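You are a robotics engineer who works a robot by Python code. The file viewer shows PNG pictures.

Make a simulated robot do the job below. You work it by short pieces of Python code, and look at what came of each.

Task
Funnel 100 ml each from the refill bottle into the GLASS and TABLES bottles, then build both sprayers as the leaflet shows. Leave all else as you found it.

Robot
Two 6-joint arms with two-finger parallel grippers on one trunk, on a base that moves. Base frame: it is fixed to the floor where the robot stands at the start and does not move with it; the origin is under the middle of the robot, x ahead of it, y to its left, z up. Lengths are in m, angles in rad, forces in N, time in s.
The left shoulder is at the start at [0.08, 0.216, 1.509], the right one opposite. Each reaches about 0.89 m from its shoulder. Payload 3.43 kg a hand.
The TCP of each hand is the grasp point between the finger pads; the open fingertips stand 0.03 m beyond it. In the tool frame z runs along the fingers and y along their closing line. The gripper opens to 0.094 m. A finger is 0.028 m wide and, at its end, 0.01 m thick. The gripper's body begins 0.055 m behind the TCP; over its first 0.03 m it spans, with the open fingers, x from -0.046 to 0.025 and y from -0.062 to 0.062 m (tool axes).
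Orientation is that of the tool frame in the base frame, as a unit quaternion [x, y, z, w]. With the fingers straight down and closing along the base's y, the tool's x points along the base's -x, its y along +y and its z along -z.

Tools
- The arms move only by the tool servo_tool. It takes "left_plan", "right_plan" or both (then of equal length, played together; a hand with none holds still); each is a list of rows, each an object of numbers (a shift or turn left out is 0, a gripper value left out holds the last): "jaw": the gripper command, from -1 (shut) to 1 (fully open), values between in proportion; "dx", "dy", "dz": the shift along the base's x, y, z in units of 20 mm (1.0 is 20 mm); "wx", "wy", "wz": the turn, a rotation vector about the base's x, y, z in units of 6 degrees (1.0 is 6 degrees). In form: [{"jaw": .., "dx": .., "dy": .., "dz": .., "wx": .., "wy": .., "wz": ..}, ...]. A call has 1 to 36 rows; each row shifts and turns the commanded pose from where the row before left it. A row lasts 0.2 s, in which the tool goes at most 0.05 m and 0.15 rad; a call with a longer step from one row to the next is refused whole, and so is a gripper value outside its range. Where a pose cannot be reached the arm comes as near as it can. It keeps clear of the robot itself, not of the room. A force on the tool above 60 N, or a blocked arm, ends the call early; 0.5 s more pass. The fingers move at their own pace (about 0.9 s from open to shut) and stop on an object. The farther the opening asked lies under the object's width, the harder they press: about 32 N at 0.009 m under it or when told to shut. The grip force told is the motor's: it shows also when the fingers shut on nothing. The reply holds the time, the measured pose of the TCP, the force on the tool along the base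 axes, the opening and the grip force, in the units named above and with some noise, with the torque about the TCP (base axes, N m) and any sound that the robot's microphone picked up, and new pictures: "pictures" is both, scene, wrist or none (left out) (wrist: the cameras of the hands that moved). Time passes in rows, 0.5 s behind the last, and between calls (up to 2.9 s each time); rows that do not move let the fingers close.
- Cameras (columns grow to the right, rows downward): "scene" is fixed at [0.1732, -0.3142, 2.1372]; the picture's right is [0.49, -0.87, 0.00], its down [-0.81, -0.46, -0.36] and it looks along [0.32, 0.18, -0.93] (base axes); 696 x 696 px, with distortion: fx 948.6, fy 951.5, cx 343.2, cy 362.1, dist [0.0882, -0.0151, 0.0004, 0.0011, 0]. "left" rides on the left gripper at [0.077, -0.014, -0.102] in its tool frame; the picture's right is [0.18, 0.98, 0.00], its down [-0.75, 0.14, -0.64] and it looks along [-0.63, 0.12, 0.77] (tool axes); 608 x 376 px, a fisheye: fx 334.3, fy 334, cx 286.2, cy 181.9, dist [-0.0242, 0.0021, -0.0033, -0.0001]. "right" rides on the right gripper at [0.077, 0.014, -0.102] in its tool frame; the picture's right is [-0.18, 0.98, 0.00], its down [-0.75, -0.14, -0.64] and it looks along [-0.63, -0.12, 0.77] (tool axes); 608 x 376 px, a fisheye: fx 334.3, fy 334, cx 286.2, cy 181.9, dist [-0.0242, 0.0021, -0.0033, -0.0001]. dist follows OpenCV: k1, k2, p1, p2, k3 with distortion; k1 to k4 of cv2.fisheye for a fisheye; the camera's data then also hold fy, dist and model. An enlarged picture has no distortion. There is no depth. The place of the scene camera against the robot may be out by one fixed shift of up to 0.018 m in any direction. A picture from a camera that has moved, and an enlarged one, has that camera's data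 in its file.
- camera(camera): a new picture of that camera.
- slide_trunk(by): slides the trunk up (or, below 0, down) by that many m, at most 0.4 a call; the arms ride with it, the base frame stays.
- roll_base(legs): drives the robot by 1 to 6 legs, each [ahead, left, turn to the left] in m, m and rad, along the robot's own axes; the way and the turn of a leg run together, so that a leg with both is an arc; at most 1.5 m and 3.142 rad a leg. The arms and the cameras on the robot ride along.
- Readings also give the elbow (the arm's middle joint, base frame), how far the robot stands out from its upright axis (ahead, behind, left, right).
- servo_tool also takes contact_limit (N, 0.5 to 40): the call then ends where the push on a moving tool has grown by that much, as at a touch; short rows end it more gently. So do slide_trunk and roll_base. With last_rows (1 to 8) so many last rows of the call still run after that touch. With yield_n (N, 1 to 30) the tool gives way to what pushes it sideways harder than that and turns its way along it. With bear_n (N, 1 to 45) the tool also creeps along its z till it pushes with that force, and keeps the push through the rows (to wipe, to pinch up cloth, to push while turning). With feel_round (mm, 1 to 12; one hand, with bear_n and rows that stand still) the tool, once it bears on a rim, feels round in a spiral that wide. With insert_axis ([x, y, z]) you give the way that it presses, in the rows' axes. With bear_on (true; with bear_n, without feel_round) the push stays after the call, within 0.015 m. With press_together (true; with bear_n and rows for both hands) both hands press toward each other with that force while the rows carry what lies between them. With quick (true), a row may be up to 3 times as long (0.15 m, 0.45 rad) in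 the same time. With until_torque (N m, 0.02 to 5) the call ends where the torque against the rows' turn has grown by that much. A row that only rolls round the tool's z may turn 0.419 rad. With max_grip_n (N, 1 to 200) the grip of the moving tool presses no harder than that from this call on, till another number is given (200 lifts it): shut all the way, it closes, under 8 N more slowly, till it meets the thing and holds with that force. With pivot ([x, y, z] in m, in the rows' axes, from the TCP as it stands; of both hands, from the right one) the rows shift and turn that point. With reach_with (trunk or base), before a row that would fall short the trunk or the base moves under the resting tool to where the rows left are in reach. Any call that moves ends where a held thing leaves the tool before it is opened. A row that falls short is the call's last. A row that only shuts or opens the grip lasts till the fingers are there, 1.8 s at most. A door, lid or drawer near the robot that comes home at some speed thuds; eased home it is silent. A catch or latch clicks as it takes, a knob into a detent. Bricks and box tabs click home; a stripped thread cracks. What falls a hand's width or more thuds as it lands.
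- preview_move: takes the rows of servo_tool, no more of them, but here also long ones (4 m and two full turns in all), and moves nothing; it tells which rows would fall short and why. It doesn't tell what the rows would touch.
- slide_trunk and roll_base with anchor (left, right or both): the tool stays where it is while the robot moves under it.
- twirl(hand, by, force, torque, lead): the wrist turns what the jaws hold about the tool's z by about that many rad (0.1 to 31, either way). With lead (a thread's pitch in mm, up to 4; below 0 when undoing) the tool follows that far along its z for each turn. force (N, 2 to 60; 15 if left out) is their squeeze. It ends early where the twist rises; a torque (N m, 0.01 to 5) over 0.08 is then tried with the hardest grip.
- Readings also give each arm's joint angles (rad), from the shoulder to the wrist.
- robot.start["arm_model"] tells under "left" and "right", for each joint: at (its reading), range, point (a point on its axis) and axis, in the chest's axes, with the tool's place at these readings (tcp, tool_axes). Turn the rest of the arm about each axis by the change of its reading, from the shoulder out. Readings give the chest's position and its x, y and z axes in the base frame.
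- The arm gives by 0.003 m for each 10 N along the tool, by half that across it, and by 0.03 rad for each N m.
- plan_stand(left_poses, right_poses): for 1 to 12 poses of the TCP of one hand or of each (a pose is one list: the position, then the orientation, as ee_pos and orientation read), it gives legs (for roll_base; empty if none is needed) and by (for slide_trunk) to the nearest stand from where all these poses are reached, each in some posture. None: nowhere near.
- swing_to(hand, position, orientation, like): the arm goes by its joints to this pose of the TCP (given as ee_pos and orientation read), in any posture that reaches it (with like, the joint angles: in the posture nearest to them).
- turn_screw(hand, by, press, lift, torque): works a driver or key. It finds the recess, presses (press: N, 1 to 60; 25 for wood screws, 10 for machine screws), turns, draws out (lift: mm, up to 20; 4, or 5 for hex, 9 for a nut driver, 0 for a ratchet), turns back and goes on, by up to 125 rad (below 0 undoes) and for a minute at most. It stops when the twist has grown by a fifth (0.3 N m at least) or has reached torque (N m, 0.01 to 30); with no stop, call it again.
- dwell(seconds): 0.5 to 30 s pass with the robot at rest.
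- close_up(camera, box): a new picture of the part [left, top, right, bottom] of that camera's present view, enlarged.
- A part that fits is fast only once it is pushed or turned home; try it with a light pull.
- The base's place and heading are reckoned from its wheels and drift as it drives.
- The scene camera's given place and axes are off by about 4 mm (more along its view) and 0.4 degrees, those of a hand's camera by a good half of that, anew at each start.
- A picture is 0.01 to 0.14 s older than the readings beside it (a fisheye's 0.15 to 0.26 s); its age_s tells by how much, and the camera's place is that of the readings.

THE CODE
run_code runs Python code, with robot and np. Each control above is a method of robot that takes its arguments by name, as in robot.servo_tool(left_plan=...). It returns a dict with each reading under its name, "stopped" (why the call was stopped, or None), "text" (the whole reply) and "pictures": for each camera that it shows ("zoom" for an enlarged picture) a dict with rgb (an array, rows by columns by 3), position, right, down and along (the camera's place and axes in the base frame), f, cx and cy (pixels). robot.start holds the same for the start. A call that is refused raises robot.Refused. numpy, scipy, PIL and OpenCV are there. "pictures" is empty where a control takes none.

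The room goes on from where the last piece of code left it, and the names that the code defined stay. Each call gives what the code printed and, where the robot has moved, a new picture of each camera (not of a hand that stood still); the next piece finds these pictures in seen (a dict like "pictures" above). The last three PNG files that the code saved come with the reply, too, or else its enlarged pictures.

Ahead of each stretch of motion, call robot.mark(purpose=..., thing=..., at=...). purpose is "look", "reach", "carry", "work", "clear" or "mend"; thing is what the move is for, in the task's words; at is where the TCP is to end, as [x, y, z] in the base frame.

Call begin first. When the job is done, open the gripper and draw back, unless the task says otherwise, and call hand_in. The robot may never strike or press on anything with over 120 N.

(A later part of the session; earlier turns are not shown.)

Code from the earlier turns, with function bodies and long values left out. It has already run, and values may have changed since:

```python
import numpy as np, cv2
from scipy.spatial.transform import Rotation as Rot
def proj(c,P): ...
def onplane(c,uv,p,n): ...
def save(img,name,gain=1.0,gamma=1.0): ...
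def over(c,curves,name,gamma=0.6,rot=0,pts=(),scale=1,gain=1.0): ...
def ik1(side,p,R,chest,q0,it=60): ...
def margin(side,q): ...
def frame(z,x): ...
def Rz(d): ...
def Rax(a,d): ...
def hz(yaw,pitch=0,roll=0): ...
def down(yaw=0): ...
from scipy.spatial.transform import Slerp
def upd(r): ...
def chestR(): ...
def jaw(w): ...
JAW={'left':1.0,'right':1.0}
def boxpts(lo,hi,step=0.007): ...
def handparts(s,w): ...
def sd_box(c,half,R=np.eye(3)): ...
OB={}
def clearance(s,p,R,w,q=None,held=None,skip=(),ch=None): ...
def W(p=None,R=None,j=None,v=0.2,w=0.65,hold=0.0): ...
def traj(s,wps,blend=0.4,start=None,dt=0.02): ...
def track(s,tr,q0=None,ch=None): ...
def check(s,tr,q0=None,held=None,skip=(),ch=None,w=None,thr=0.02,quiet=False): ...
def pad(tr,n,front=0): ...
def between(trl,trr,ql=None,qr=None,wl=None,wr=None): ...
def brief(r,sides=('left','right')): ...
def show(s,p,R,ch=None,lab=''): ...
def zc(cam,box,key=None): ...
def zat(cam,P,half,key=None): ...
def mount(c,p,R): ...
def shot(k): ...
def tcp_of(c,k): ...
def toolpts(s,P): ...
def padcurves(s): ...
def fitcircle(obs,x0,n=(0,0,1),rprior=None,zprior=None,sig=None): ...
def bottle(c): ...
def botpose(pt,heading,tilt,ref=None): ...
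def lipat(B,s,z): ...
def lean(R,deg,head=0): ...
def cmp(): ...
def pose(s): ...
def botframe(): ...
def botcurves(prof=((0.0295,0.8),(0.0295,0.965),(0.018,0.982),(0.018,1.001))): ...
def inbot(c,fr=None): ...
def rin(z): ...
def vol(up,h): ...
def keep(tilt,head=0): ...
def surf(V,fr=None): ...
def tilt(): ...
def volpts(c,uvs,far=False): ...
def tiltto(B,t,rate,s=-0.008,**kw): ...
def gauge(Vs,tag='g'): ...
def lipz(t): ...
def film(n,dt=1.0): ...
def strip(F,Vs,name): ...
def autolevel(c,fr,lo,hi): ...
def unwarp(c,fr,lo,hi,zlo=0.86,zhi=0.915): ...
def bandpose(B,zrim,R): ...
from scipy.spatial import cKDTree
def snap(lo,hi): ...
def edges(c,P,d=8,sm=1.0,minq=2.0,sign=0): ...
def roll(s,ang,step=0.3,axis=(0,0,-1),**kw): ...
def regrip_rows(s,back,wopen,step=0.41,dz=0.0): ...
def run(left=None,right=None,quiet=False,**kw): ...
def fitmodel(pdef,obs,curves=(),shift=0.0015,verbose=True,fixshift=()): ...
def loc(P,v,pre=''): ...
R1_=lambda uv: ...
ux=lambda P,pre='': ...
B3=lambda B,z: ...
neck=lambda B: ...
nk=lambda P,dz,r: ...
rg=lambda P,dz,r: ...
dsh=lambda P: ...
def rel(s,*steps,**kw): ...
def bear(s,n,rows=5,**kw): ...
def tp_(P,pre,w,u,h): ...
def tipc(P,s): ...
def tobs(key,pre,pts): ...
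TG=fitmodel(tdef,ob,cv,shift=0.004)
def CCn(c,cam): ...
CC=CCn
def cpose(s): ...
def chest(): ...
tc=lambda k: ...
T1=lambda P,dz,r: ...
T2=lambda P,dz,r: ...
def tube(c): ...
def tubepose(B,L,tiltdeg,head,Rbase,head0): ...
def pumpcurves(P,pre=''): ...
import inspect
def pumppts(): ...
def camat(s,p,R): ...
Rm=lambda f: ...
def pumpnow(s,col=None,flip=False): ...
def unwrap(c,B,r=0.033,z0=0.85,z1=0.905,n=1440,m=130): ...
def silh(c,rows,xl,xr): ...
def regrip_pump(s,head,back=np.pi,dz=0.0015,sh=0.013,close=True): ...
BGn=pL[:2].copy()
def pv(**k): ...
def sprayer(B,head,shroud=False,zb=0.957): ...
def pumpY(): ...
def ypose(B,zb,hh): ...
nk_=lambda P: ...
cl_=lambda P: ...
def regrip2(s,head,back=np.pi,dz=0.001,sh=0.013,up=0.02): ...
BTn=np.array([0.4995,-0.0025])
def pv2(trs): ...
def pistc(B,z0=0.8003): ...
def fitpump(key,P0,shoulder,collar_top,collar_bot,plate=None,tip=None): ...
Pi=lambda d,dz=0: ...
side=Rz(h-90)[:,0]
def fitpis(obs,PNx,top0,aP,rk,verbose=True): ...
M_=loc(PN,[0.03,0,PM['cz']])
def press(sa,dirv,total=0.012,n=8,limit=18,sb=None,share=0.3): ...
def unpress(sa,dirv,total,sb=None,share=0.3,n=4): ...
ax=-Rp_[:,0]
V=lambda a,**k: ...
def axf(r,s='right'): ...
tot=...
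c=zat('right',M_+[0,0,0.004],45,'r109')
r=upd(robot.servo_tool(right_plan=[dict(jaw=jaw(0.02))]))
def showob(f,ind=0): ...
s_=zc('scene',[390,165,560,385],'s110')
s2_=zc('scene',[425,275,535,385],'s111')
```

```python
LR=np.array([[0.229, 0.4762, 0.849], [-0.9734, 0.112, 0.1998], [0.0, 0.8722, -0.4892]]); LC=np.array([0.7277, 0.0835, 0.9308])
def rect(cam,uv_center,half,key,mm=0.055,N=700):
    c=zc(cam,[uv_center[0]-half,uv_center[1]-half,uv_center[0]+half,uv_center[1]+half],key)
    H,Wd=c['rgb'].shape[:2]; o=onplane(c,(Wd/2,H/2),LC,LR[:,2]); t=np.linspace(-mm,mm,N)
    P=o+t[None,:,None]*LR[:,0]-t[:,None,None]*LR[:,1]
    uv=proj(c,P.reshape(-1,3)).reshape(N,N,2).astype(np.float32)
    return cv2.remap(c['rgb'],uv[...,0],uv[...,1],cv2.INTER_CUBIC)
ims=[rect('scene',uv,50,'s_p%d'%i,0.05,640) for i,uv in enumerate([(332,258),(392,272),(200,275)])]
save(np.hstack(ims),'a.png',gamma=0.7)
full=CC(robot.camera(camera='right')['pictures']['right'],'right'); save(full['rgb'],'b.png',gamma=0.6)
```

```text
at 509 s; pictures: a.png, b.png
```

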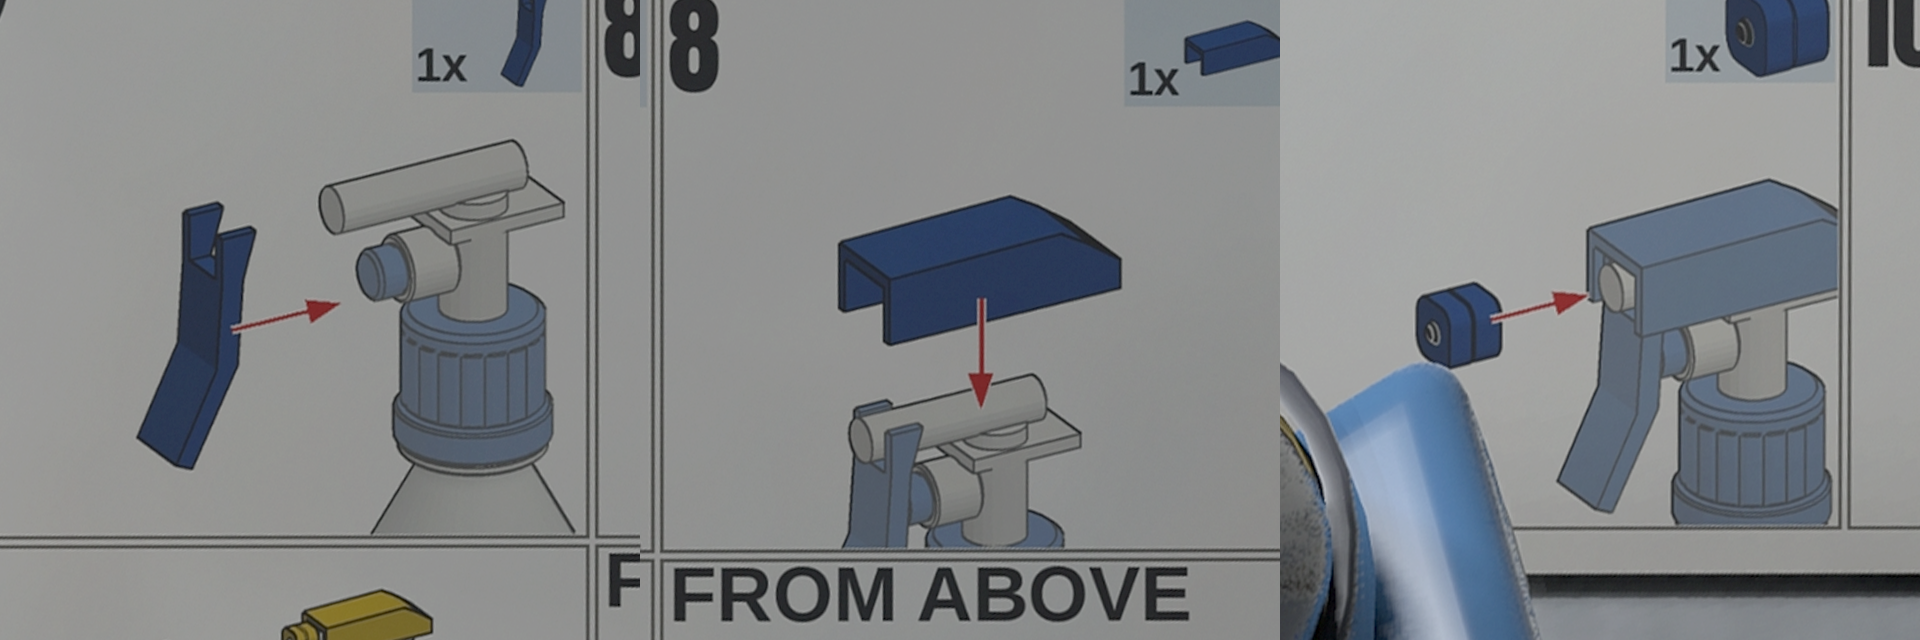

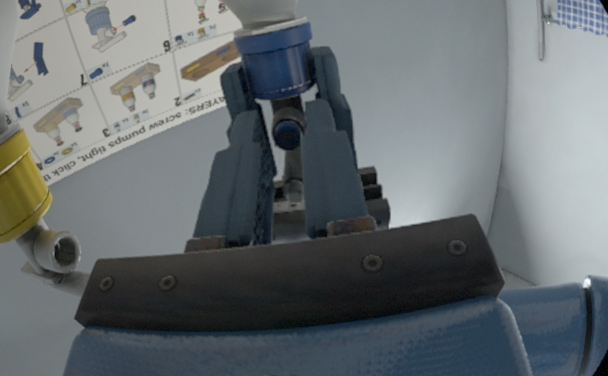

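```python
TW=TG['W']; ta=np.radians(TG['ang'])
def trigpts(step=0.003):
    P=[boxpts([0,-0.0044,z0],[0.0126,0.0044,z0+0.002],step) for z0 in(-TW/2,TW/2-0.002)]+[boxpts([0.0126,-0.0025,-TW/2],[0.035,0.0025,TW/2],step)]
    P+=[boxpts([0,-0.0025,-TW/2],[0.0266,0.0025,TW/2],step)@Rz(TG['ang']).T+[0.035,0,0]]
    return np.vstack(P)
TPTS=trigpts(); tipT=np.array([TG['tw'],TG['tu'],0]); chord=np.degrees(np.arctan2(tipT[1],tipT[0])); print(chord,np.linalg.norm(tipT))
# right hand in the trigger's frame (end to end, leaning to the rear side)
LN=15
R_rT=hz(90+chord,90-LN); c_=tipT/2+Rz(chord)[:,1]*(-0.003)+[0,0,-TW/2+0.006]; p_rT=c_-R_rT[:,2]*0.0295
# left hand in the trigger's frame
PIT=22; zl=np.array([np.sin(np.radians(PIT)),-np.cos(np.radians(PIT)),0]); R_lT=frame(zl,[1,0,0]); p_lT=np.array([0.027,-0.005,0])-zl*0.0295
A=handparts('right',0.061); B=handparts('left',0.034)
PA=np.vstack(list(A.values()))@R_rT.T+p_rT; PB_=np.vstack(list(B.values()))@R_lT.T+p_lT
print('hand to hand',cKDTree(PA).query(PB_)[0].min())
Tb=(np.array([TG['bx'],TG['by'],0.8003+TW/2]),Rz(TG['ba']))
OB['leafbase']=sd_box([0.755,0.105,0.803],[0.095,0.21,0.004],Rz(13.2))
Ppk=Tb[0]+Tb[1]@p_rT; Rpk=Tb[1]@R_rT; DT=0.18; lo=chest()-[0,0,DT]
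sol=show('right',Ppk,Rpk,lo)
tr=traj('right',[W(Ppk,Rpk,j=jaw(0.078))],start=(Ppk-Rpk[:,2]*0.045,Rpk)); check('right',tr,q0=[0,0.7,0,0.8,0,-1.3,-1.8],ch=lo,thr=0.05,w=0.078)
# mounted pose
def trigmount(PB,H,tilt=2.0):
    u=Rz(H)[:,0]; R=np.c_[[0,0,-1.],u,np.cross([0,0,-1.],u)]@Rz(tilt); return PB+u*0.0311+[0,0,0.0591]-R@np.array([0.0047,0,0]),R
PBb=np.r_[BGn,0.9575]; Tm=trigmount(PBb,96.8); Pm=Tm[0]+Tm[1]@p_lT; Rm=Tm[1]@R_lT; print(Pm,Rm-hz(-83.2,20))
show('left',Pm,Rm); show('left',Pm+Rz(96.8)[:,0]*0.035,Rm)
```

```text
9.376957844672676 0.06046540514178809
hand to hand 0.008230668844360444
 right [ 0.811 -0.173  0.835] [([0.01, 0.94, 0.0, 0.4, 0.26, -1.4, -1.84], np.float64(0.36)), ([0.01, 1.11, 0.0, 0.04, 0.27, -1.22, -1.89], np.float64(0.0))]
right rows 4 ikerr 0.0000@4 margin 0.37 max dq 0.11 q_end [ 0.01  0.94  0.    0.4   0.26 -1.4  -1.84]
   near: [('fing', 'table', np.float64(2.2), 4), ('fing', 'wall', np.float64(17.8), 0), ('body', 'wall', np.float64(20.0), 0), ('body', 'leaflet', np.float64(22.0), 4), ('fing', 'leaflet', np.float64(36.5), 4)]
[0.4766 0.1897 1.0061] [[-0.0077 -0.     -0.0031]
 [ 0.0643 -0.      0.026 ]
 [ 0.0261  0.     -0.0647]]
 left [0.477 0.19  1.006] [([0.58, -0.16, 0.0, 1.68, -2.05, 1.96, 1.32], np.float64(0.04)), ([0.58, -0.16, 0.0, 1.68, 1.09, -1.96, -1.82], np.float64(0.04))]
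 left [0.472 0.224 1.006] []
at 509 s; pictures: none, as the robot has not moved
```

```python
pL,RL=pose('left'); pR,RR=pose('right')
def lgrasp(PIT,s=0.027):
    zl=np.array([np.sin(np.radians(PIT)),-np.cos(np.radians(PIT)),0]); return np.array([s,-0.005,0])-zl*0.0295,frame(zl,[1,0,0])
Rk=[(pR,RR,-0.5),(pR-RR[:,2]*0.04,RR,-0.5),(np.array([0.425,0.01,1.065]),hz(48,26),-0.5),(np.array([0.55,-0.2,1.1]),hz(20,60),-0.5)]
for B,Hs in((BGn,(105,112,120,128,136)),(BTn,(140,146,152))):
  for H in Hs:
    for PIT in (10,22,32):
        p_,R_=lgrasp(PIT); Tm=trigmount(np.r_[B,0.9575],H); Pm=Tm[0]+Tm[1]@p_; Rm=Tm[1]@R_; u=Rz(H)[:,0]
        q0=[0.5,-0.2,0,1.7,1.0,-1.6,-1.6] if H<138 else [-0.6,-0.5,0,1.9,-0.3,-0.3,0.3]
        qs,es=track('left',[(Pm,Rm,0),(Pm+u*0.03,Rm,0)],q0)
        Lk=[(pL,RL,0)]*4+[(pL+[0,0.05,0.01],RL,0),(np.array([0.47,0.22,1.09]),hz(-20,60),0),(Pm+u*0.03+[0,0,0.08],hz(H-180,45),0),(Pm+u*0.03,Rm,0),(Pm,Rm,0)]
        t=pv2(dict(left=Lk,right=Rk))
        print(H,PIT,np.round(qs[0],2),np.round(qs[1],2),round(es.max(),3),t[28:120])
```

```text
105 10 [ 0.68 -0.19  0.    1.56  1.26 -1.92 -1.87] [ 0.78 -0.16  0.    1.53  1.23 -2.01 -1.9 ] 0.003 row 6, 7, 8 (row 6: the arm would meet the robot's body; short by 0.011 m and 0.82 rad; anot
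105 22 [ 0.63 -0.24  0.    1.75  1.11 -1.88 -1.78] [ 0.73 -0.21  0.    1.72  1.09 -1.97 -1.83] 0.0 row 6, 7, 8 (row 6: the arm would meet the robot's body; short by 0.009 m and 0.803 rad; ano
105 32 [ 0.55 -0.27  0.    1.89  0.97 -1.84 -1.7 ] [ 0.66 -0.24  0.    1.87  0.95 -1.93 -1.76] 0.0 row 6, 7, 8 (row 6: the arm would meet the robot's body; short by 0.008 m and 0.803 rad; ano
112 10 [ 0.72 -0.27  0.    1.63  1.28 -1.85 -1.86] [ 0.84 -0.24  0.    1.6   1.25 -1.96 -1.89] 0.0 row 6, 7, 8 (row 6: the arm would meet the robot's body; short by 0.018 m and 0.698 rad; the
112 22 [ 0.66 -0.32  0.    1.81  1.12 -1.79 -1.76] [ 0.78 -0.29  0.    1.79  1.1  -1.9  -1.81] 0.0 row 6, 7, 8 (row 6: the arm would meet the robot's body; short by 0.017 m and 0.698 rad; the
112 32 [ 0.58 -0.34  0.    1.95  0.97 -1.75 -1.66] [ 0.7  -0.32  0.    1.93  0.96 -1.86 -1.72] 0.0 row 6, 7, 8 (row 6: the arm would meet the robot's body; short by 0.016 m and 0.698 rad; the
120 10 [ 0.77 -0.36  0.    1.69  1.3  -1.75 -1.86] [ 0.91 -0.34  0.    1.68  1.27 -1.88 -1.89] 0.0 row 6, 7, 8 (row 6: the arm would meet the robot's body; short by 0.027 m and 0.611 rad; the
120 22 [ 0.7  -0.41  0.    1.87  1.13 -1.69 -1.74] [ 0.84 -0.39  0.    1.86  1.11 -1.82 -1.79] 0.0 row 6, 7, 8 (row 6: the arm would meet the robot's body; short by 0.026 m and 0.611 rad; the
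120 32 [ 0.6  -0.43  0.    2.    0.98 -1.64 -1.61] [ 0.75 -0.42  0.    2.    0.97 -1.76 -1.69] 0.0 row 6, 7, 8 (row 6: the arm would meet the robot's body; short by 0.025 m and 0.611 rad; the
128 10 [ 0.81 -0.45  0.    1.75  1.33 -1.65 -1.87] [ 0.97 -0.43  0.    1.74  1.28 -1.81 -1.9 ] 0.0 row 6, 7, 8 (row 6: the arm would meet the robot's body; short by 0.036 m and 0.489 rad; the
128 22 [ 0.72 -0.5   0.    1.93  1.15 -1.57 -1.72] [ 0.89 -0.48  0.    1.92  1.12 -1.72 -1.79] 0.0 row 6, 7, 8 (row 6: the arm would meet the robot's body; short by 0.034 m and 0.489 rad; the
128 32 [ 0.6  -0.51  0.    2.05  0.98 -1.5  -1.56] [ 0.78 -0.51  0.    2.05  0.97 -1.65 -1.66] 0.0 row 6, 7, 8 (row 6: the arm would meet the robot's body; short by 0.034 m and 0.489 rad; no 
136 10 [ 0.83 -0.54  0.    1.8   1.36 -1.53 -1.88] [ 1.04 -0.53  0.    1.79  1.29 -1.73 -1.93] 0.0 row 6, 7, 8 (row 6: the arm would meet the robot's body; short by 0.043 m and 0.384 rad; the
136 22 [ 0.72 -0.59  0.    1.97  1.17 -1.42 -1.7 ] [ 0.94 -0.58  0.    1.97  1.13 -1.62 -1.79] 0.0 row 6, 7, 8 (row 6: the arm would meet the robot's body; short by 0.042 m and 0.384 rad; the
136 32 [ 0.57 -0.6   0.    2.1   0.98 -1.34 -1.5 ] [ 0.79 -0.61  0.    2.1   0.98 -1.51 -1.63] 0.0 row 6, 7, 8 (row 6: the arm would meet the robot's body; short by 0.041 m and 0.367 rad; no 
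140 10 [-0.5  -0.6   0.    1.82 -0.97  0.24  0.91] [-0.42 -0.68  0.    1.85 -0.99  0.32  0.91] 0.0  row 1 (row 1: the arm would meet the robot's body; short by 0.008 m and 0.0 rad; another po
140 22 [-0.52 -0.62  0.    1.99  0.63 -0.28 -0.69] [-0.46 -0.69  0.    2.01  0.88 -0.28 -0.96] 0.0  row 1 (row 1: the arm would meet the robot's body; short by 0.008 m and 0.0 rad; another po
140 32 [-0.55 -0.59  0.    2.09  0.25 -0.54 -0.3 ] [-0.51 -0.67  0.    2.12  0.33 -0.51 -0.4 ] 0.0  row 1 (row 1: the arm would meet the robot's body; short by 0.008 m and 0.0 rad; another po
146 10 [-0.74 -0.61  0.    1.82  0.81  0.2  -0.76] [-0.8  -0.68  0.    1.85  0.83  0.27 -0.77] 0.0  row 1 (row 1: the arm would meet the robot's body; short by 0.008 m and 0.0 rad; another po
146 22 [-0.72 -0.62  0.    1.99 -0.5  -0.25  0.54] [-0.77 -0.7   0.    2.02 -0.74 -0.23  0.8 ] 0.0  row 1 (row 1: the arm would meet the robot's body; short by 0.008 m and 0.0 rad; another po
146 32 [-0.71 -0.59  0.    2.09 -0.18 -0.53  0.22] [-0.74 -0.67  0.    2.13 -0.25 -0.49  0.3 ] 0.0  row 1 (row 1: the arm would meet the robot's body; short by 0.008 m and 0.0 rad; another po
152 10 [-0.97 -0.59  0.    1.82 -1.77 -0.48  1.91] [-1.12 -0.65  0.    1.84 -1.74 -0.63  1.93] 0.0 row 7 (row 7: the arm would meet the robot's body; short by 0.026 m and 0.175 rad; the last 
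152 22 [-0.92 -0.6   0.    1.98 -1.   -0.47  1.13] [-1.03 -0.67  0.    2.01 -1.14 -0.55  1.32] 0.0  row 1 (row 1: the arm would meet the robot's body; short by 0.008 m and 0.0 rad; another po
152 32 [-0.86 -0.57  0.    2.08 -0.53 -0.63  0.66] [-0.95 -0.65  0.    2.12 -0.66 -0.65  0.82] 0.0  row 1 (row 1: the arm would meet the robot's body; short by 0.008 m and 0.0 rad; another po
at 509 s; pictures: scene
```

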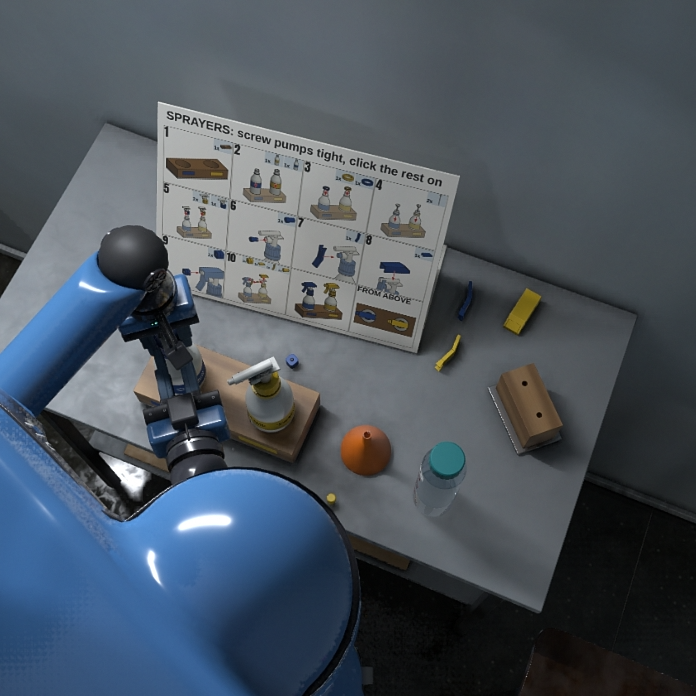

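```python
for B,Hs in((BGn,(165,172,180,188)),):
  for H in Hs:
    for PIT in (26,33):
        p_,R_=lgrasp(PIT,0.030); Tm=trigmount(np.r_[B,0.9575],H); Pm=Tm[0]+Tm[1]@p_; Rm=Tm[1]@R_; u=Rz(H)[:,0]
        qs,es=track('left',[(Pm,Rm,0),(Pm+u*0.028,Rm,0)],[-0.6,-0.5,0,1.9,-0.3,-0.3,0.3])
        Ph_=np.r_[B,0.9575+0.0353]; Rh_=down(H)
        Rk=[(pR,RR,-0.5),(pR-RR[:,2]*0.02,RR,-0.5),(np.array([0.425,0.01,1.065]),hz(48,26),-0.5),(np.array([0.53,-0.1,1.08]),hz(40,70),-0.5)]+[(np.array([0.58,0.0,1.05]),down(100),-0.5)]*3+[(Ph_-u*0.06,Rh_,0),(Ph_,Rh_,-0.27),(Ph_,Rh_,-0.27),(Ph_,Rh_,-0.27)]
        Lk=[(pL,RL,0)]*4+[(pL+[0,0.05,0.01],RL,0),(np.array([0.47,0.18,1.09]),hz(-10,60),0)]+[(Pm+u*0.035+[0,0,0.06],hz(H-180,45),0)]*3+[(Pm+u*0.028,Rm,0),(Pm,Rm,0)]
        t=pv2(dict(left=Lk,right=Rk)); qr=track('right',[(Ph_,Rh_,0)],[-0.9,0,0,1.8,0,-1.7,-2])[0][0]
        print(H,PIT,np.round(qs[0],2),np.round(qs[1],2),round(es.max(),3),t[:130]); 
    between([(Pm,Rm,-0.6)],[(Ph_,Rh_,-0.27)],ql=qs[0],qr=qr); print('   qr',np.round(qr,2))
```

```text
165 26 [-0.34 -0.82  0.    2.09 -0.35 -0.2   0.38] [-0.42 -0.89  0.    2.1  -0.84 -0.19  0.91] 0.0 ok
165 33 [-0.32 -0.8   0.    2.16 -0.12 -0.41  0.15] [-0.36 -0.88  0.    2.18 -0.24 -0.35  0.29] 0.0 ok
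   between arms (np.float64(0.0046), 0, 'fing', 'fing')
   qr [-0.91  0.26  0.    1.52  0.   -1.79 -1.97]
172 26 [-0.8  -0.79  0.    2.08 -1.13 -0.64  1.38] [-1.19 -0.84  0.    2.09 -1.19 -0.97  1.64] 0.0 ok
172 33 [-0.68 -0.78  0.    2.16 -0.77 -0.64  0.99] [-0.95 -0.84  0.    2.17 -0.95 -0.81  1.31] 0.0 ok
   between arms (np.float64(0.0046), 0, 'fing', 'fing')
   qr [-0.91  0.26  0.    1.52  0.   -1.79 -2.09]
180 26 [-1.08 -0.72  0.    2.06 -1.14 -1.03  1.55] [-1.39 -0.75  0.    2.07 -1.12 -1.3   1.71] 0.0 left hand would fall short: row 9, 10 (row 9: the arm would meet the robot's body; short by 0.061 m and 0.297 rad; no clear postur
180 33 [-0.94 -0.72  0.    2.14 -0.93 -0.97  1.31] [-1.21 -0.76  0.    2.15 -0.98 -1.18  1.51] 0.0 left hand would fall short: row 9 (row 9: the arm would meet the robot's body; short by 0.057 m and 0.157 rad; another posture of 
   between arms (np.float64(0.0046), 0, 'fing', 'fing')
   qr [-0.91  0.26  0.    1.52  0.   -1.79 -2.23]
188 26 [-1.19 -0.64  0.    2.03 -1.11 -1.28  1.62] [-1.43 -0.65  0.    2.04 -1.09 -1.48  1.73] 0.0 left hand would fall short: row 6, 7, 8, 9, 10 (row 6: the arm would meet the robot's body; short by 0.009 m and 0.035 rad; no cle
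188 33 [-1.07 -0.65  0.    2.12 -0.96 -1.22  1.44] [-1.3  -0.66  0.    2.12 -0.97 -1.4   1.59] 0.0 left hand would fall short: row 6, 7, 8, 9 (row 6: the arm would meet the robot's body; short by 0.008 m and 0.035 rad; no clear p
   between arms (np.float64(0.0046), 0, 'fing', 'fing')
   qr [-0.91  0.26  0.    1.52  0.   -1.79 -2.37]
at 509 s; pictures: scene
```

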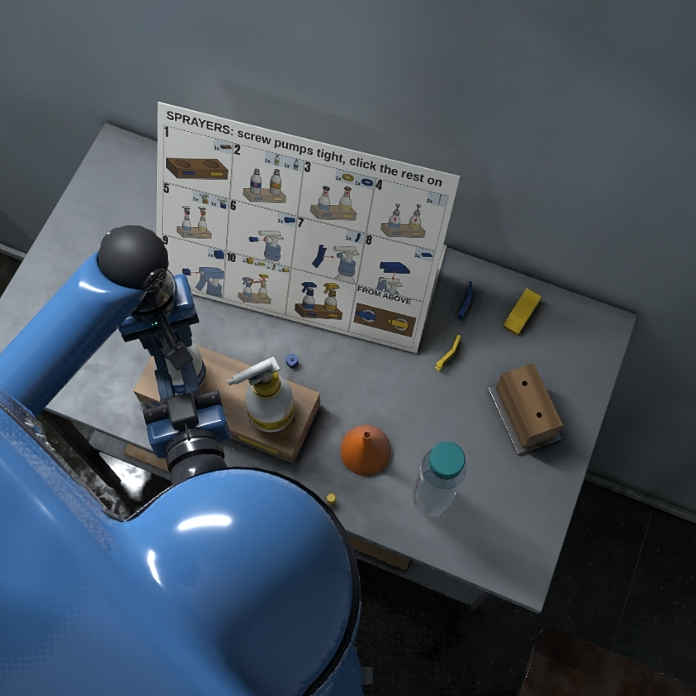

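```python
HBW=168.0; PIT=28
def lgrasp(PIT,s=0.030,depth=0.004):
    zl=np.array([np.sin(np.radians(PIT)),-np.cos(np.radians(PIT)),0]); return np.array([s,-depth,0])-zl*0.0295,frame(zl,[1,0,0])
p_lT,R_lT=lgrasp(PIT)
c_=tipT/2+Rz(chord)[:,1]*(-0.005)+[0,0,-TW/2+0.006]; p_rT=c_-R_rT[:,2]*0.0295
A=handparts('right',0.061); B=handparts('left',0.034)
PA=np.vstack(list(A.values()))@R_rT.T+p_rT; PB_=np.vstack(list(B.values()))@R_lT.T+p_lT
print('hand to hand',cKDTree(PA).query(PB_)[0].min())
OB['bspray']=sprayer(BGn,HBW,zb=0.9575)
Tm=trigmount(PBb,HBW); Rm=Tm[1]@R_lT; Pm=Tm[0]+Tm[1]@p_lT
Rpk=Tb[1]@R_rT; Ppk=Tb[0]+Tb[1]@p_rT
angd=lambda A_,B_:np.degrees(np.linalg.norm(Rot.from_matrix(A_@B_.T).as_rotvec()))
out=[]; CR=chestR(); ch=chest()
for pos in [(0.56,0.05,1.10),(0.58,0.12,1.08),(0.60,0.0,1.06),(0.60,0.06,1.13),(0.62,-0.06,1.05),(0.55,-0.03,1.12)]:
  for psi in (20,40,60,80):
    for t2 in (0,-20,-40):
      for t1 in (0,20,35):
        RT=Rz(psi)@Rax([1,0,0],t1)@Rax([0,1,0],t2); o=np.array(pos)-RT@np.array([0.03,0,0])
        Pr,Rr_=o+RT@p_rT,RT@R_rT; Pl,Rl_=o+RT@p_lT,RT@R_lT
        qr,er=ik1('right',CR.T@(Pr-ch),CR.T@Rr_,np.zeros(3),[-0.5,0,0,1.8,0.3,-1.6,-1.8],25)
        if er>1e-3 or margin('right',qr)<0.15: continue
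        ql,el=ik1('left',CR.T@(Pl-ch),CR.T@Rl_,np.zeros(3),[-0.4,-0.3,0,2.0,0.3,-0.7,1.6],25)
        if el>1e-3 or margin('left',ql)<0.15: continue
        cl=min(min(clearance('left',Pl,Rl_,0.034,ql)[0].values()),min(clearance('right',Pr,Rr_,0.07,qr)[0].values()))
        if cl<0.025: continue
        out.append((angd(Rr_,Rpk)+angd(Rl_,Rm)*1.5+angd(Rr_,down(HBW)),pos,psi,t2,t1,round(cl,3),np.round(qr,2),np.round(ql,2)))
out.sort(key=lambda t:t[0])
for o_ in out[:14]: print(*o_)
```

```text
hand to hand 0.009522611311966233
288.72076623765065 (0.58, 0.12, 1.08) 20 -20 20 0.034 [-0.5   0.18  0.    1.84  0.53 -1.58 -1.45] [ 0.29 -0.38  0.    1.94  1.41 -1.05  2.74]
308.1456530126285 (0.6, 0.06, 1.13) 20 -40 0 0.03 [-0.55  0.06  0.    2.16  0.14 -1.53 -1.59] [ 0.03 -0.27  0.    1.68  2.07 -0.98  2.07]
319.5642924507938 (0.56, 0.05, 1.1) 60 -40 20 0.035 [-0.23  0.15  0.    1.83  0.91 -1.79 -2.22] [-0.81 -0.48  0.    1.96  1.49  0.65  2.49]
319.5642924507938 (0.6, 0.06, 1.13) 60 -40 20 0.061 [-0.23  0.29  0.    1.75  0.92 -1.82 -2.18] [-0.63 -0.42  0.    2.02  1.67  0.48  2.27]
322.1384234139492 (0.6, 0.06, 1.13) 40 -40 20 0.052 [-0.27  0.13  0.    1.96  0.78 -1.6  -1.91] [-0.23 -0.45  0.    2.04  1.43 -0.28  2.52]
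322.1384234139492 (0.55, -0.03, 1.12) 40 -40 20 0.042 [-0.03 -0.05  0.    2.13  0.88 -1.75 -2.05] [-0.76 -0.45  0.    2.01  1.6   0.26  2.34]
336.22366363372566 (0.58, 0.12, 1.08) 20 -40 20 0.03 [-0.56 -0.02  0.    1.97  0.41 -1.16 -1.5 ] [ 0.34 -0.32  0.    1.79  1.59 -1.2   2.28]
336.22366363372566 (0.6, 0.06, 1.13) 20 -40 20 0.063 [-0.37  0.    0.    2.11  0.52 -1.38 -1.58] [ 0.08 -0.32  0.    1.95  1.5  -0.93  2.46]
336.22366363372566 (0.55, -0.03, 1.12) 20 -40 20 0.053 [-0.12 -0.2   0.    2.29  0.68 -1.48 -1.79] [-0.36 -0.42  0.    1.99  1.53 -0.5   2.41]
345.92222119257485 (0.58, 0.12, 1.08) 40 -40 35 0.032 [-0.35  0.1   0.    1.72  0.98 -1.37 -1.93] [ 0.06 -0.5   0.    2.09  1.07 -0.61  2.7 ]
365.03459613361275 (0.56, 0.05, 1.1) 20 -40 35 0.049 [-0.27 -0.17  0.    2.07  0.83 -1.21 -1.7 ] [ 0.01 -0.43  0.    2.11  1.15 -0.92  2.63]
365.03459613361275 (0.58, 0.12, 1.08) 20 -40 35 0.048 [-0.46 -0.06  0.    1.9   0.73 -1.04 -1.6 ] [ 0.31 -0.34  0.    1.98  1.26 -1.19  2.47]
365.03459613361275 (0.6, 0.0, 1.06) 20 -40 35 0.03 [-0.09 -0.1   0.    1.88  0.95 -1.27 -1.92] [-0.2  -0.3   0.    1.89  1.13 -0.7   2.64]
365.03459613361275 (0.6, 0.06, 1.13) 20 -40 35 0.088 [-0.27 -0.03  0.    2.03  0.81 -1.28 -1.62] [ 0.05 -0.31  0.    2.11  1.08 -1.01  2.75]
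at 509 s; pictures: none, as the robot has not moved
```

```python
def hopose(pos,psi,t2,t1):
    RT=Rz(psi)@Rax([1,0,0],t1)@Rax([0,1,0],t2); return np.array(pos)-RT@np.array([0.03,0,0]),RT
HOT=hopose((0.60,0.08,1.11),30,-25,20)
Prh,Rrh=HOT[0]+HOT[1]@p_rT,HOT[1]@R_rT; Plh,Rlh=HOT[0]+HOT[1]@p_lT,HOT[1]@R_lT
print(Plh,Rlh[:,2],Rlh[:,0],Prh,Rrh[:,2])
pL,RL=pose('left'); pR,RR=pose('right'); PN=pumpnow('left',col=np.array([0,0,0.0353]),flip=True)
Rl2=Rz(HBW-360-PN['a'])@RL if PN['a']<0 else Rz(HBW-PN['a'])@RL; rear=-Rz(HBW)[:,0]
Psb=np.array([0.565,0.265,1.12]); Rsb=Rlh
mid=Slerp([0,1],Rot.from_matrix([Rl2,Rsb]))
trL=traj('left',[W(pL,hold=1.0),W(pL,Rl2,w=0.65,hold=0.3),W(pL,Rl2,j=jaw(0.06),hold=0.5),W(pL+rear*0.05+[0,0,0.008],Rl2,v=0.12),W([0.565,0.2,1.05],mid(0.3).as_matrix(),j=jaw(0.034),v=0.15),W(Psb,Rsb,v=0.15)])
Phov=Ppk-Rpk[:,2]*0.04
trR=traj('right',[W(pR-Rz(46)[:,0]*0.036,v=0.07),W(pR-Rz(46)[:,0]*0.04+side*0.01+[0,0,0.02],hz(47,13),v=0.08,w=0.3),W([0.425,0.0,1.075],hz(48,27),v=0.12,w=0.35),W([0.54,-0.12,1.12],hz(60,52),j=jaw(0.078),v=0.2),W([0.72,-0.2,1.08],hz(90,70),v=0.22),W(Phov+[0,0,DT],Rpk,v=0.18)])
OB['bspray']=sprayer(BGn,226,zb=0.9575); qR=check('right',trR[3:],thr=0.025)
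OB['bspray']=sprayer(BGn,HBW,zb=0.9575); qL=check('left',trL[16:],thr=0.03); between(trL,trR,wl=0.035); print(len(trL),pv(left=trL,right=trR))
print(np.round(qL[::3],2))
for dz in (0.06,0.12,DT):
    c_=chest()-[0,0,dz]
    check('left',[(Psb-[0,0,dz],Rsb,-0.3)]*2,q0=qL[-1],ch=c_,thr=0.04); check('right',[(Phov+[0,0,DT-dz],Rpk,jaw(0.078))]*2,q0=qR[-1],ch=c_,thr=0.04)
t2=traj('left',[W(Plh-Rlh[:,2]*0.04,Rlh),W(Plh,Rlh),W(Plh-Rlh[:,2]*0.04,Rlh),W(Pm+Rz(HBW)[:,0]*0.035+[0,0,0.08],hz(-12,35)),W(Pm+Rz(HBW)[:,0]*0.028,Rm)],start=(Psb,Rsb)); q2=check('left',t2,q0=qL[-1],w=0.03); print(np.round(q2[::3],2))
```

```text
[0.5778 0.0934 1.112 ] [ 0.8173 -0.5646 -0.1155] [0.5362 0.6716 0.5112] [0.5997 0.0621 1.1302] [ 0.0477  0.6574 -0.752 ]
right rows 19 ikerr 0.0000@19 margin 0.07 max dq 0.78 q_end [ 0.03  0.87  0.    0.65  0.25 -1.59 -1.81]
   near: [('fing', 'bspray', np.float64(4.6), 0), ('fing', 'yspray', np.float64(10.4), 4), ('fing', 'wall', np.float64(17.8), 19), ('body', 'wall', np.float64(19.9), 19)]
left rows 26 ikerr 0.1638@26 margin 0.00 max dq 0.37 q_end [ 0.72 -0.29  0.    1.96  1.43 -1.34 -3.  ]
   near: [('fing', 'bspray', np.float64(7.6), 0), ('fing', 'glass', np.float64(12.6), 0), ('body', 'bspray', np.float64(27.4), 0)]
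   between arms (np.float64(0.0137), 0, 'fing', 'fing')
43 left hand would fall short: row 36 (row 36: the arm would meet the robot's body; short by 0.004 m and 0.07 rad; no clear posture reaches the last pose from here; it does 
[[-0.27 -0.17  0.    2.04 -0.   -1.87  0.06]
 [-0.26 -0.11  0.    1.99 -0.   -1.88  0.05]
 [-0.26 -0.07  0.    2.   -0.12 -1.83 -0.14]
 [-0.24 -0.17  0.    2.12 -0.25 -1.62 -0.48]
 [-0.18 -0.3   0.    2.21 -0.28 -1.31 -0.79]
 [-0.06 -0.43  0.    2.24 -0.17 -0.92 -1.19]
 [ 0.18 -0.5   0.    2.21  0.39 -0.65 -2.02]
 [ 0.48 -0.46  0.    2.12  1.1  -0.84 -2.97]
 [ 0.68 -0.34  0.    2.01  1.38 -1.22 -3.  ]]
left rows 1 ikerr 0.1638@0 margin 0.00 max dq 0.00 q_end [ 0.72 -0.29  0.    1.96  1.43 -1.34 -3.  ]
   near: []
right rows 1 ikerr 0.0000@0 margin 0.42 max dq 0.00 q_end [ 0.03  0.87  0.    0.65  0.25 -1.59 -1.81]
   near: [('fing', 'wall', np.float64(17.8), 0), ('body', 'wall', np.float64(19.9), 0), ('body', 'leaflet', np.float64(37.9), 0)]
left rows 1 ikerr 0.1638@0 margin 0.00 max dq 0.00 q_end [ 0.72 -0.29  0.    1.96  1.43 -1.34 -3.  ]
   near: []
right rows 1 ikerr 0.0000@0 margin 0.42 max dq 0.00 q_end [ 0.03  0.87  0.    0.65  0.25 -1.59 -1.81]
   near: [('fing', 'wall', np.float64(17.8), 0), ('body', 'wall', np.float64(19.9), 0), ('body', 'leaflet', np.float64(33.1), 0)]
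left rows 1 ikerr 0.1638@0 margin 0.00 max dq 0.00 q_end [ 0.72 -0.29  0.    1.96  1.43 -1.34 -3.  ]
   near: []
right rows 1 ikerr 0.0000@0 margin 0.42 max dq 0.00 q_end [ 0.03  0.87  0.    0.65  0.25 -1.59 -1.81]
   near: [('fing', 'wall', np.float64(17.8), 0), ('body', 'wall', np.float64(19.9), 0), ('body', 'leaflet', np.float64(32.5), 0)]
left rows 28 ikerr 0.1661@3 margin 0.00 max dq 1.02 q_end [-0.82 -0.88  0.    2.12 -1.11 -0.59  1.37]
   near: [('fing', 'bspray', np.float64(8.1), 27)]
[[ 0.72 -0.29  0.    1.96  1.43 -1.34 -3.  ]
 [ 0.45 -0.43  0.    2.06  1.41 -1.07 -3.  ]
 [ 0.03 -0.47  0.    2.07  1.34 -0.65 -3.  ]
 [ 0.05 -0.59  0.    2.13  1.41 -0.57 -3.  ]
 [-0.09 -0.69  0.    2.17  1.37 -0.31 -2.93]
 [-0.29 -0.78  0.    2.23  0.01 -0.11 -1.2 ]
 [-0.53 -0.84  0.    2.29 -0.94 -0.37  0.16]
 [-0.72 -0.89  0.    2.36 -0.92 -0.62  0.58]
 [-0.79 -0.95  0.    2.43 -0.78 -0.74  0.87]
 [-0.82 -0.89  0.    2.16 -1.05 -0.6   1.31]]
at 509 s; pictures: scene
```

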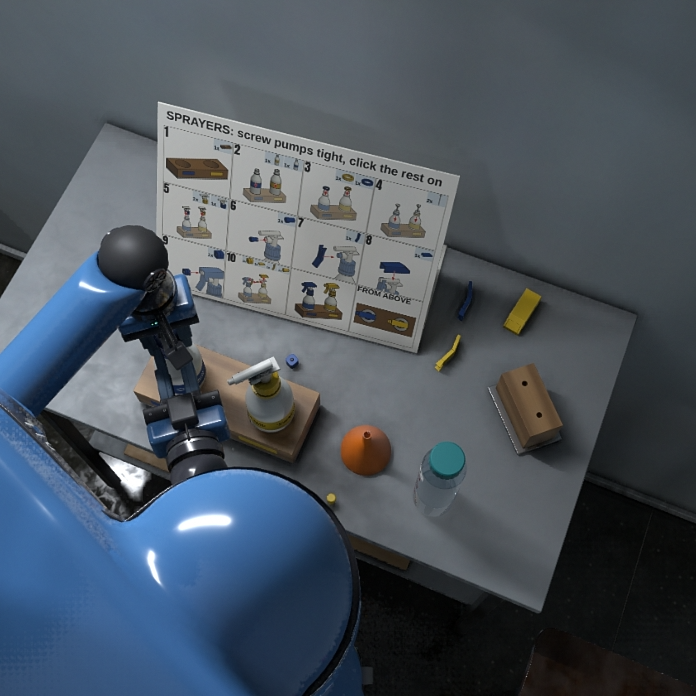

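```python
out=[]
for pos in [(0.58,0.05,1.10),(0.62,0.10,1.06),(0.62,0.03,1.08),(0.62,-0.04,1.06),(0.58,-0.03,1.11),(0.63,0.06,1.02)]:
  for psi in (15,30,45,60):
    for t2 in (10,-5,-20):
      for t1 in (20,35,50):
        o,RT=hopose(pos,psi,t2,t1)
        Pr,Rr_=o+RT@p_rT,RT@R_rT; Pl,Rl_=o+RT@p_lT,RT@R_lT
        qr,er=ik1('right',CR.T@(Pr-ch),CR.T@Rr_,np.zeros(3),[-0.2,0,0,1.8,0.8,-1.6,-1.8],25)
        if er>1e-3 or margin('right',qr)<0.15: continue
        ql,el=ik1('left',CR.T@(Pl-ch),CR.T@Rl_,np.zeros(3),[-0.2,-0.3,0,2.0,0.2,-0.8,-1.8],25)
        if el>1e-3 or margin('left',ql)<0.3 or ql[5]>-0.3: continue
        cl=min(min(clearance('left',Pl,Rl_,0.034,ql)[0].values()),min(clearance('right',Pr,Rr_,0.07,qr)[0].values()))
        if cl<0.025: continue
        out.append((round(angd(Rr_,Rpk)+angd(Rl_,Rm)*1.5+angd(Rr_,down(HBW))),pos,psi,t2,t1,round(cl,3),np.round(qr,2),np.round(ql,2)))
out.sort(key=lambda t:t[0])
for o_ in out[:16]: print(*o_)
```

```text
271 (0.63, 0.06, 1.02) 30 10 35 0.031 [-0.27  0.72  0.    0.66  0.77 -1.85 -2.  ] [-0.29 -0.26  0.    1.96  0.19 -0.76 -1.98]
286 (0.62, 0.1, 1.06) 15 10 35 0.054 [-0.31  0.52  0.    1.15  0.9  -1.81 -1.57] [ 0.03 -0.23  0.    2.07  0.66 -1.12 -2.55]
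286 (0.63, 0.06, 1.02) 15 10 35 0.03 [-0.23  0.53  0.    1.02  0.87 -1.79 -1.73] [-0.12 -0.21  0.    1.92  0.6  -0.94 -2.5 ]
287 (0.62, 0.1, 1.06) 30 -5 35 0.038 [-0.31  0.48  0.    1.23  0.88 -1.78 -1.78] [-0.09 -0.34  0.    2.08  0.52 -0.77 -2.54]
303 (0.58, 0.05, 1.1) 15 -5 35 0.066 [-0.22  0.22  0.    1.75  0.91 -1.81 -1.47] [-0.12 -0.35  0.    2.21  0.67 -0.99 -2.7 ]
303 (0.62, 0.03, 1.08) 15 -5 35 0.066 [-0.16  0.3   0.    1.57  0.9  -1.8  -1.58] [-0.18 -0.24  0.    2.06  0.64 -0.93 -2.67]
308 (0.62, 0.1, 1.06) 30 10 50 0.041 [-0.28  0.83  0.    0.43  1.   -1.84 -2.08] [-0.26 -0.21  0.    2.16  0.04 -1.2  -2.01]
311 (0.58, 0.05, 1.1) 30 -20 35 0.058 [-0.21  0.18  0.    1.77  0.94 -1.76 -1.71] [-0.27 -0.44  0.    2.2   0.44 -0.63 -2.63]
311 (0.62, 0.03, 1.08) 30 -20 35 0.054 [-0.15  0.27  0.    1.59  0.94 -1.75 -1.83] [-0.31 -0.32  0.    2.05  0.41 -0.6  -2.6 ]
311 (0.62, -0.04, 1.06) 30 -20 35 0.034 [ 0.01  0.25  0.    1.56  0.95 -1.84 -1.96] [-0.56 -0.24  0.    1.92 -0.01 -0.5  -2.15]
312 (0.62, 0.1, 1.06) 45 -5 50 0.031 [-0.28  0.78  0.    0.54  1.01 -1.85 -2.21] [-0.38 -0.26  0.    2.14 -0.22 -1.05 -1.86]
324 (0.62, 0.1, 1.06) 15 10 50 0.068 [-0.25  0.53  0.    0.97  1.12 -1.76 -1.75] [-0.11 -0.18  0.    2.13  0.32 -1.27 -2.41]
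324 (0.62, 0.1, 1.06) 30 -5 50 0.056 [-0.25  0.52  0.    1.01  1.11 -1.76 -1.91] [-0.2  -0.26  0.    2.15  0.16 -1.04 -2.35]
324 (0.63, 0.06, 1.02) 15 10 50 0.049 [-0.17  0.59  0.    0.74  1.08 -1.76 -1.94] [-0.24 -0.15  0.    1.98  0.25 -1.12 -2.32]
324 (0.63, 0.06, 1.02) 30 -5 50 0.037 [-0.17  0.56  0.    0.8   1.07 -1.75 -2.09] [-0.33 -0.22  0.    1.99  0.05 -0.9  -2.2 ]
333 (0.62, 0.1, 1.06) 45 -20 50 0.048 [-0.24  0.51  0.    0.99  1.14 -1.75 -2.1 ] [-0.32 -0.32  0.    2.13 -0.11 -0.86 -2.18]
at 509 s; pictures: none, as the robot has not moved
```

```python
HOT=hopose((0.62,0.045,1.08),25,-8,37)
Prh,Rrh=HOT[0]+HOT[1]@p_rT,HOT[1]@R_rT; Plh,Rlh=HOT[0]+HOT[1]@p_lT,HOT[1]@R_lT
print(Plh,Rlh[:,2],Rlh[:,0],Prh,Rrh[:,2])
Psb=np.array([0.585,0.235,1.115]); mid=Slerp([0,1],Rot.from_matrix([Rl2,Rlh])); Rsb=mid(0.62).as_matrix()
trL=traj('left',[W(pL,hold=0.9),W(pL,Rl2,w=0.7,hold=0.3),W(pL,Rl2,j=jaw(0.06),hold=0.5),W(pL+rear*0.05+[0,0,0.008],Rl2,v=0.12),W([0.57,0.18,1.05],mid(0.25).as_matrix(),j=jaw(0.034),v=0.15),W(Psb,Rsb,v=0.15)])
qL=check('left',trL[16:],thr=0.03); between(trL,trR,wl=0.035); print(len(trL),len(trR),pv(left=trL,right=trR))
for dz in (0.06,0.12,DT):
    c_=chest()-[0,0,dz]; check('left',[(Psb-[0,0,dz],Rsb,-0.3)]*2,q0=qL[-1],ch=c_,thr=0.05)
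t2=traj('left',[W(Plh-Rlh[:,2]*0.04,Rlh),W(Plh,Rlh),W(Plh-Rlh[:,2]*0.04,Rlh),W(Pm+Rz(HBW)[:,0]*0.035+[0,0,0.08],hz(-12,35)),W(Pm+Rz(HBW)[:,0]*0.028,Rm)],start=(Psb,Rsb)); q2=check('left',t2,q0=qL[-1],w=0.03); print(np.round(q2[::3],2))
t3=traj('right',[W([0.72,-0.16,1.10],Slerp([0,1],Rot.from_matrix([Rpk,Rrh]))(0.4).as_matrix()),W(Prh,Rrh)],start=(Ppk+[0,0,DT],Rpk)); q3=check('right',t3,q0=qR[-1],w=0.06,thr=0.04)
print(pv2(dict(left=pad(trL[::4]+[trL[-1]]+t2[::3],22),right=pad(trR[::4]+[trR[-1]]+t3[::3]+[t3[-1]],22))))
```

```text
[0.5996 0.0562 1.0917] [ 0.736  -0.4782 -0.4792] [0.6652 0.6423 0.3807] [0.6276 0.0247 1.0961] [-0.247   0.7489 -0.6149]
left rows 17 ikerr 0.0000@15 margin 0.12 max dq 0.17 q_end [ 0.13 -0.27  0.    2.32  0.14 -1.3  -1.7 ]
   near: [('fing', 'bspray', np.float64(7.6), 0), ('fing', 'glass', np.float64(12.6), 0), ('body', 'bspray', np.float64(27.4), 0)]
   between arms (np.float64(0.0137), 0, 'fing', 'fing')
34 23 ok
left rows 1 ikerr 0.0000@0 margin 0.24 max dq 0.00 q_end [ 0.13 -0.27  0.    2.32  0.14 -1.3  -1.7 ]
   near: []
left rows 1 ikerr 0.0000@0 margin 0.24 max dq 0.00 q_end [ 0.13 -0.27  0.    2.32  0.14 -1.3  -1.7 ]
   near: []
left rows 1 ikerr 0.0000@0 margin 0.24 max dq 0.00 q_end [ 0.13 -0.27  0.    2.32  0.14 -1.3  -1.7 ]
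   near: [('body', 'bspray', np.float64(42.9), 0), ('fing', 'leaflet', np.float64(44.3), 0), ('body', 'glass', np.float64(48.4), 0)]
left rows 31 ikerr 0.0000@20 margin 0.13 max dq 0.24 q_end [-0.82 -0.88  0.    2.12 -1.11 -0.59  1.37]
   near: [('fing', 'bspray', np.float64(8.1), 30)]
[[ 0.13 -0.27  0.    2.32  0.14 -1.3  -1.7 ]
 [ 0.04 -0.34  0.    2.32  0.2  -1.13 -1.89]
 [-0.09 -0.38  0.    2.28  0.32 -0.95 -2.21]
 [-0.22 -0.34  0.    2.18  0.42 -0.84 -2.49]
 [-0.2  -0.44  0.    2.26  0.43 -0.8  -2.31]
 [-0.23 -0.56  0.    2.3   0.35 -0.66 -1.89]
 [-0.29 -0.67  0.    2.33  0.17 -0.56 -1.35]
 [-0.38 -0.77  0.    2.37 -0.12 -0.51 -0.67]
 [-0.52 -0.86  0.    2.4  -0.43 -0.56  0.05]
 [-0.7  -0.94  0.    2.43 -0.66 -0.68  0.72]
 [-0.82 -0.89  0.    2.16 -1.05 -0.6   1.31]]
right rows 11 ikerr 0.0000@1 margin 0.03 max dq 0.27 q_end [-0.18  0.36  0.    1.46  0.94 -1.83 -1.72]
   near: [('fing', 'leaflet', np.float64(19.6), 2), ('body', 'wall', np.float64(20.8), 0), ('fing', 'wall', np.float64(27.6), 0), ('body', 'leaflet', np.float64(36.3), 0)]
ok
at 509 s; pictures: scene
```

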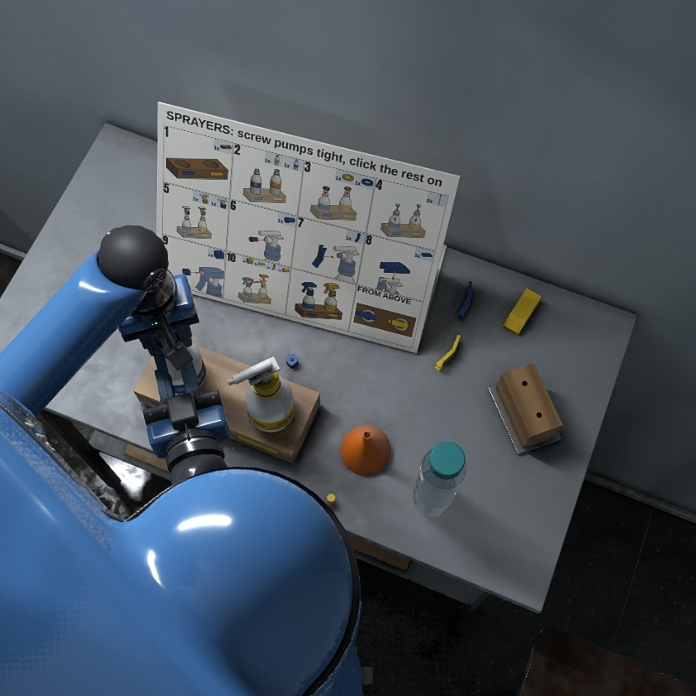

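```python
trR=traj('right',[W(pR-Rz(46)[:,0]*0.038,v=0.07),W(pR-Rz(46)[:,0]*0.045+side*0.008+[0,0,0.025],hz(47,13),v=0.08,w=0.3),W([0.42,0.015,1.09],hz(48,27),v=0.12,w=0.35),W([0.54,-0.12,1.125],hz(60,52),j=jaw(0.078),v=0.2),W([0.72,-0.21,1.08],hz(90,70),v=0.22),W(Phov+[0,0,DT],Rpk,v=0.18)])
OB['bspray']=sprayer(BGn,226,zb=0.9575); qR=check('right',trR[4:],thr=0.025); OB['bspray']=sprayer(BGn,HBW,zb=0.9575)
between(trL[4:],trR[4:],wl=0.035)
robot.mark(purpose='reach',thing='blue trigger',at=Phov.tolist())
r=run(left=trL,right=trR)
s_=zat('scene',[*BGn,0.99],35,'s112'); PBL=dict(x=BGn[0],y=BGn[1],z=0.9575,a=HBW); over(s_,pumpcurves(PBL),'a.png',gamma=0.6)
```

```text
right rows 18 ikerr 0.0000@18 margin 0.06 max dq 0.64 q_end [ 0.03  0.87  0.    0.65  0.25 -1.59 -1.81]
   near: [('fing', 'bspray', np.float64(14.5), 0), ('fing', 'wall', np.float64(17.8), 18), ('body', 'wall', np.float64(19.9), 18), ('fing', 'yspray', np.float64(21.7), 3)]
   between arms (np.float64(0.0104), 5, 'cam', 'fing')
left p [0.5879 0.2315 1.1165] F [0.2, -0.2, 0.2] T [0.0, 0.02, 0.02] w 0.0336 g 0.1 q [ 0.11 -0.27  0.    2.33  0.13 -1.3  -1.68]
right p [ 0.8195 -0.1871  1.0508] F [-0.6, -1.1, -0.5] T [0.0, -0.04, 0.01] w 0.0775 g 0.0 q [ 0.04  0.89  0.    0.61  0.26 -1.57 -1.83]
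t 516.3 stopped: None | left joints allow a turn about the tool's z of: [1.222, -4.538] / right joints allow a turn about the tool's z of: [4.712, -1.047] | chest [0.1305, -0.0021, 1.5057]
   left err mm [-0.7 -4.5  0.7] deg [ 0.06 -0.   -0.02]
   right err mm [ 0.3  0.3 -2. ] deg [ 0.28 -0.04  0.28]
at 516 s; pictures: scene, right, left, a.png
```

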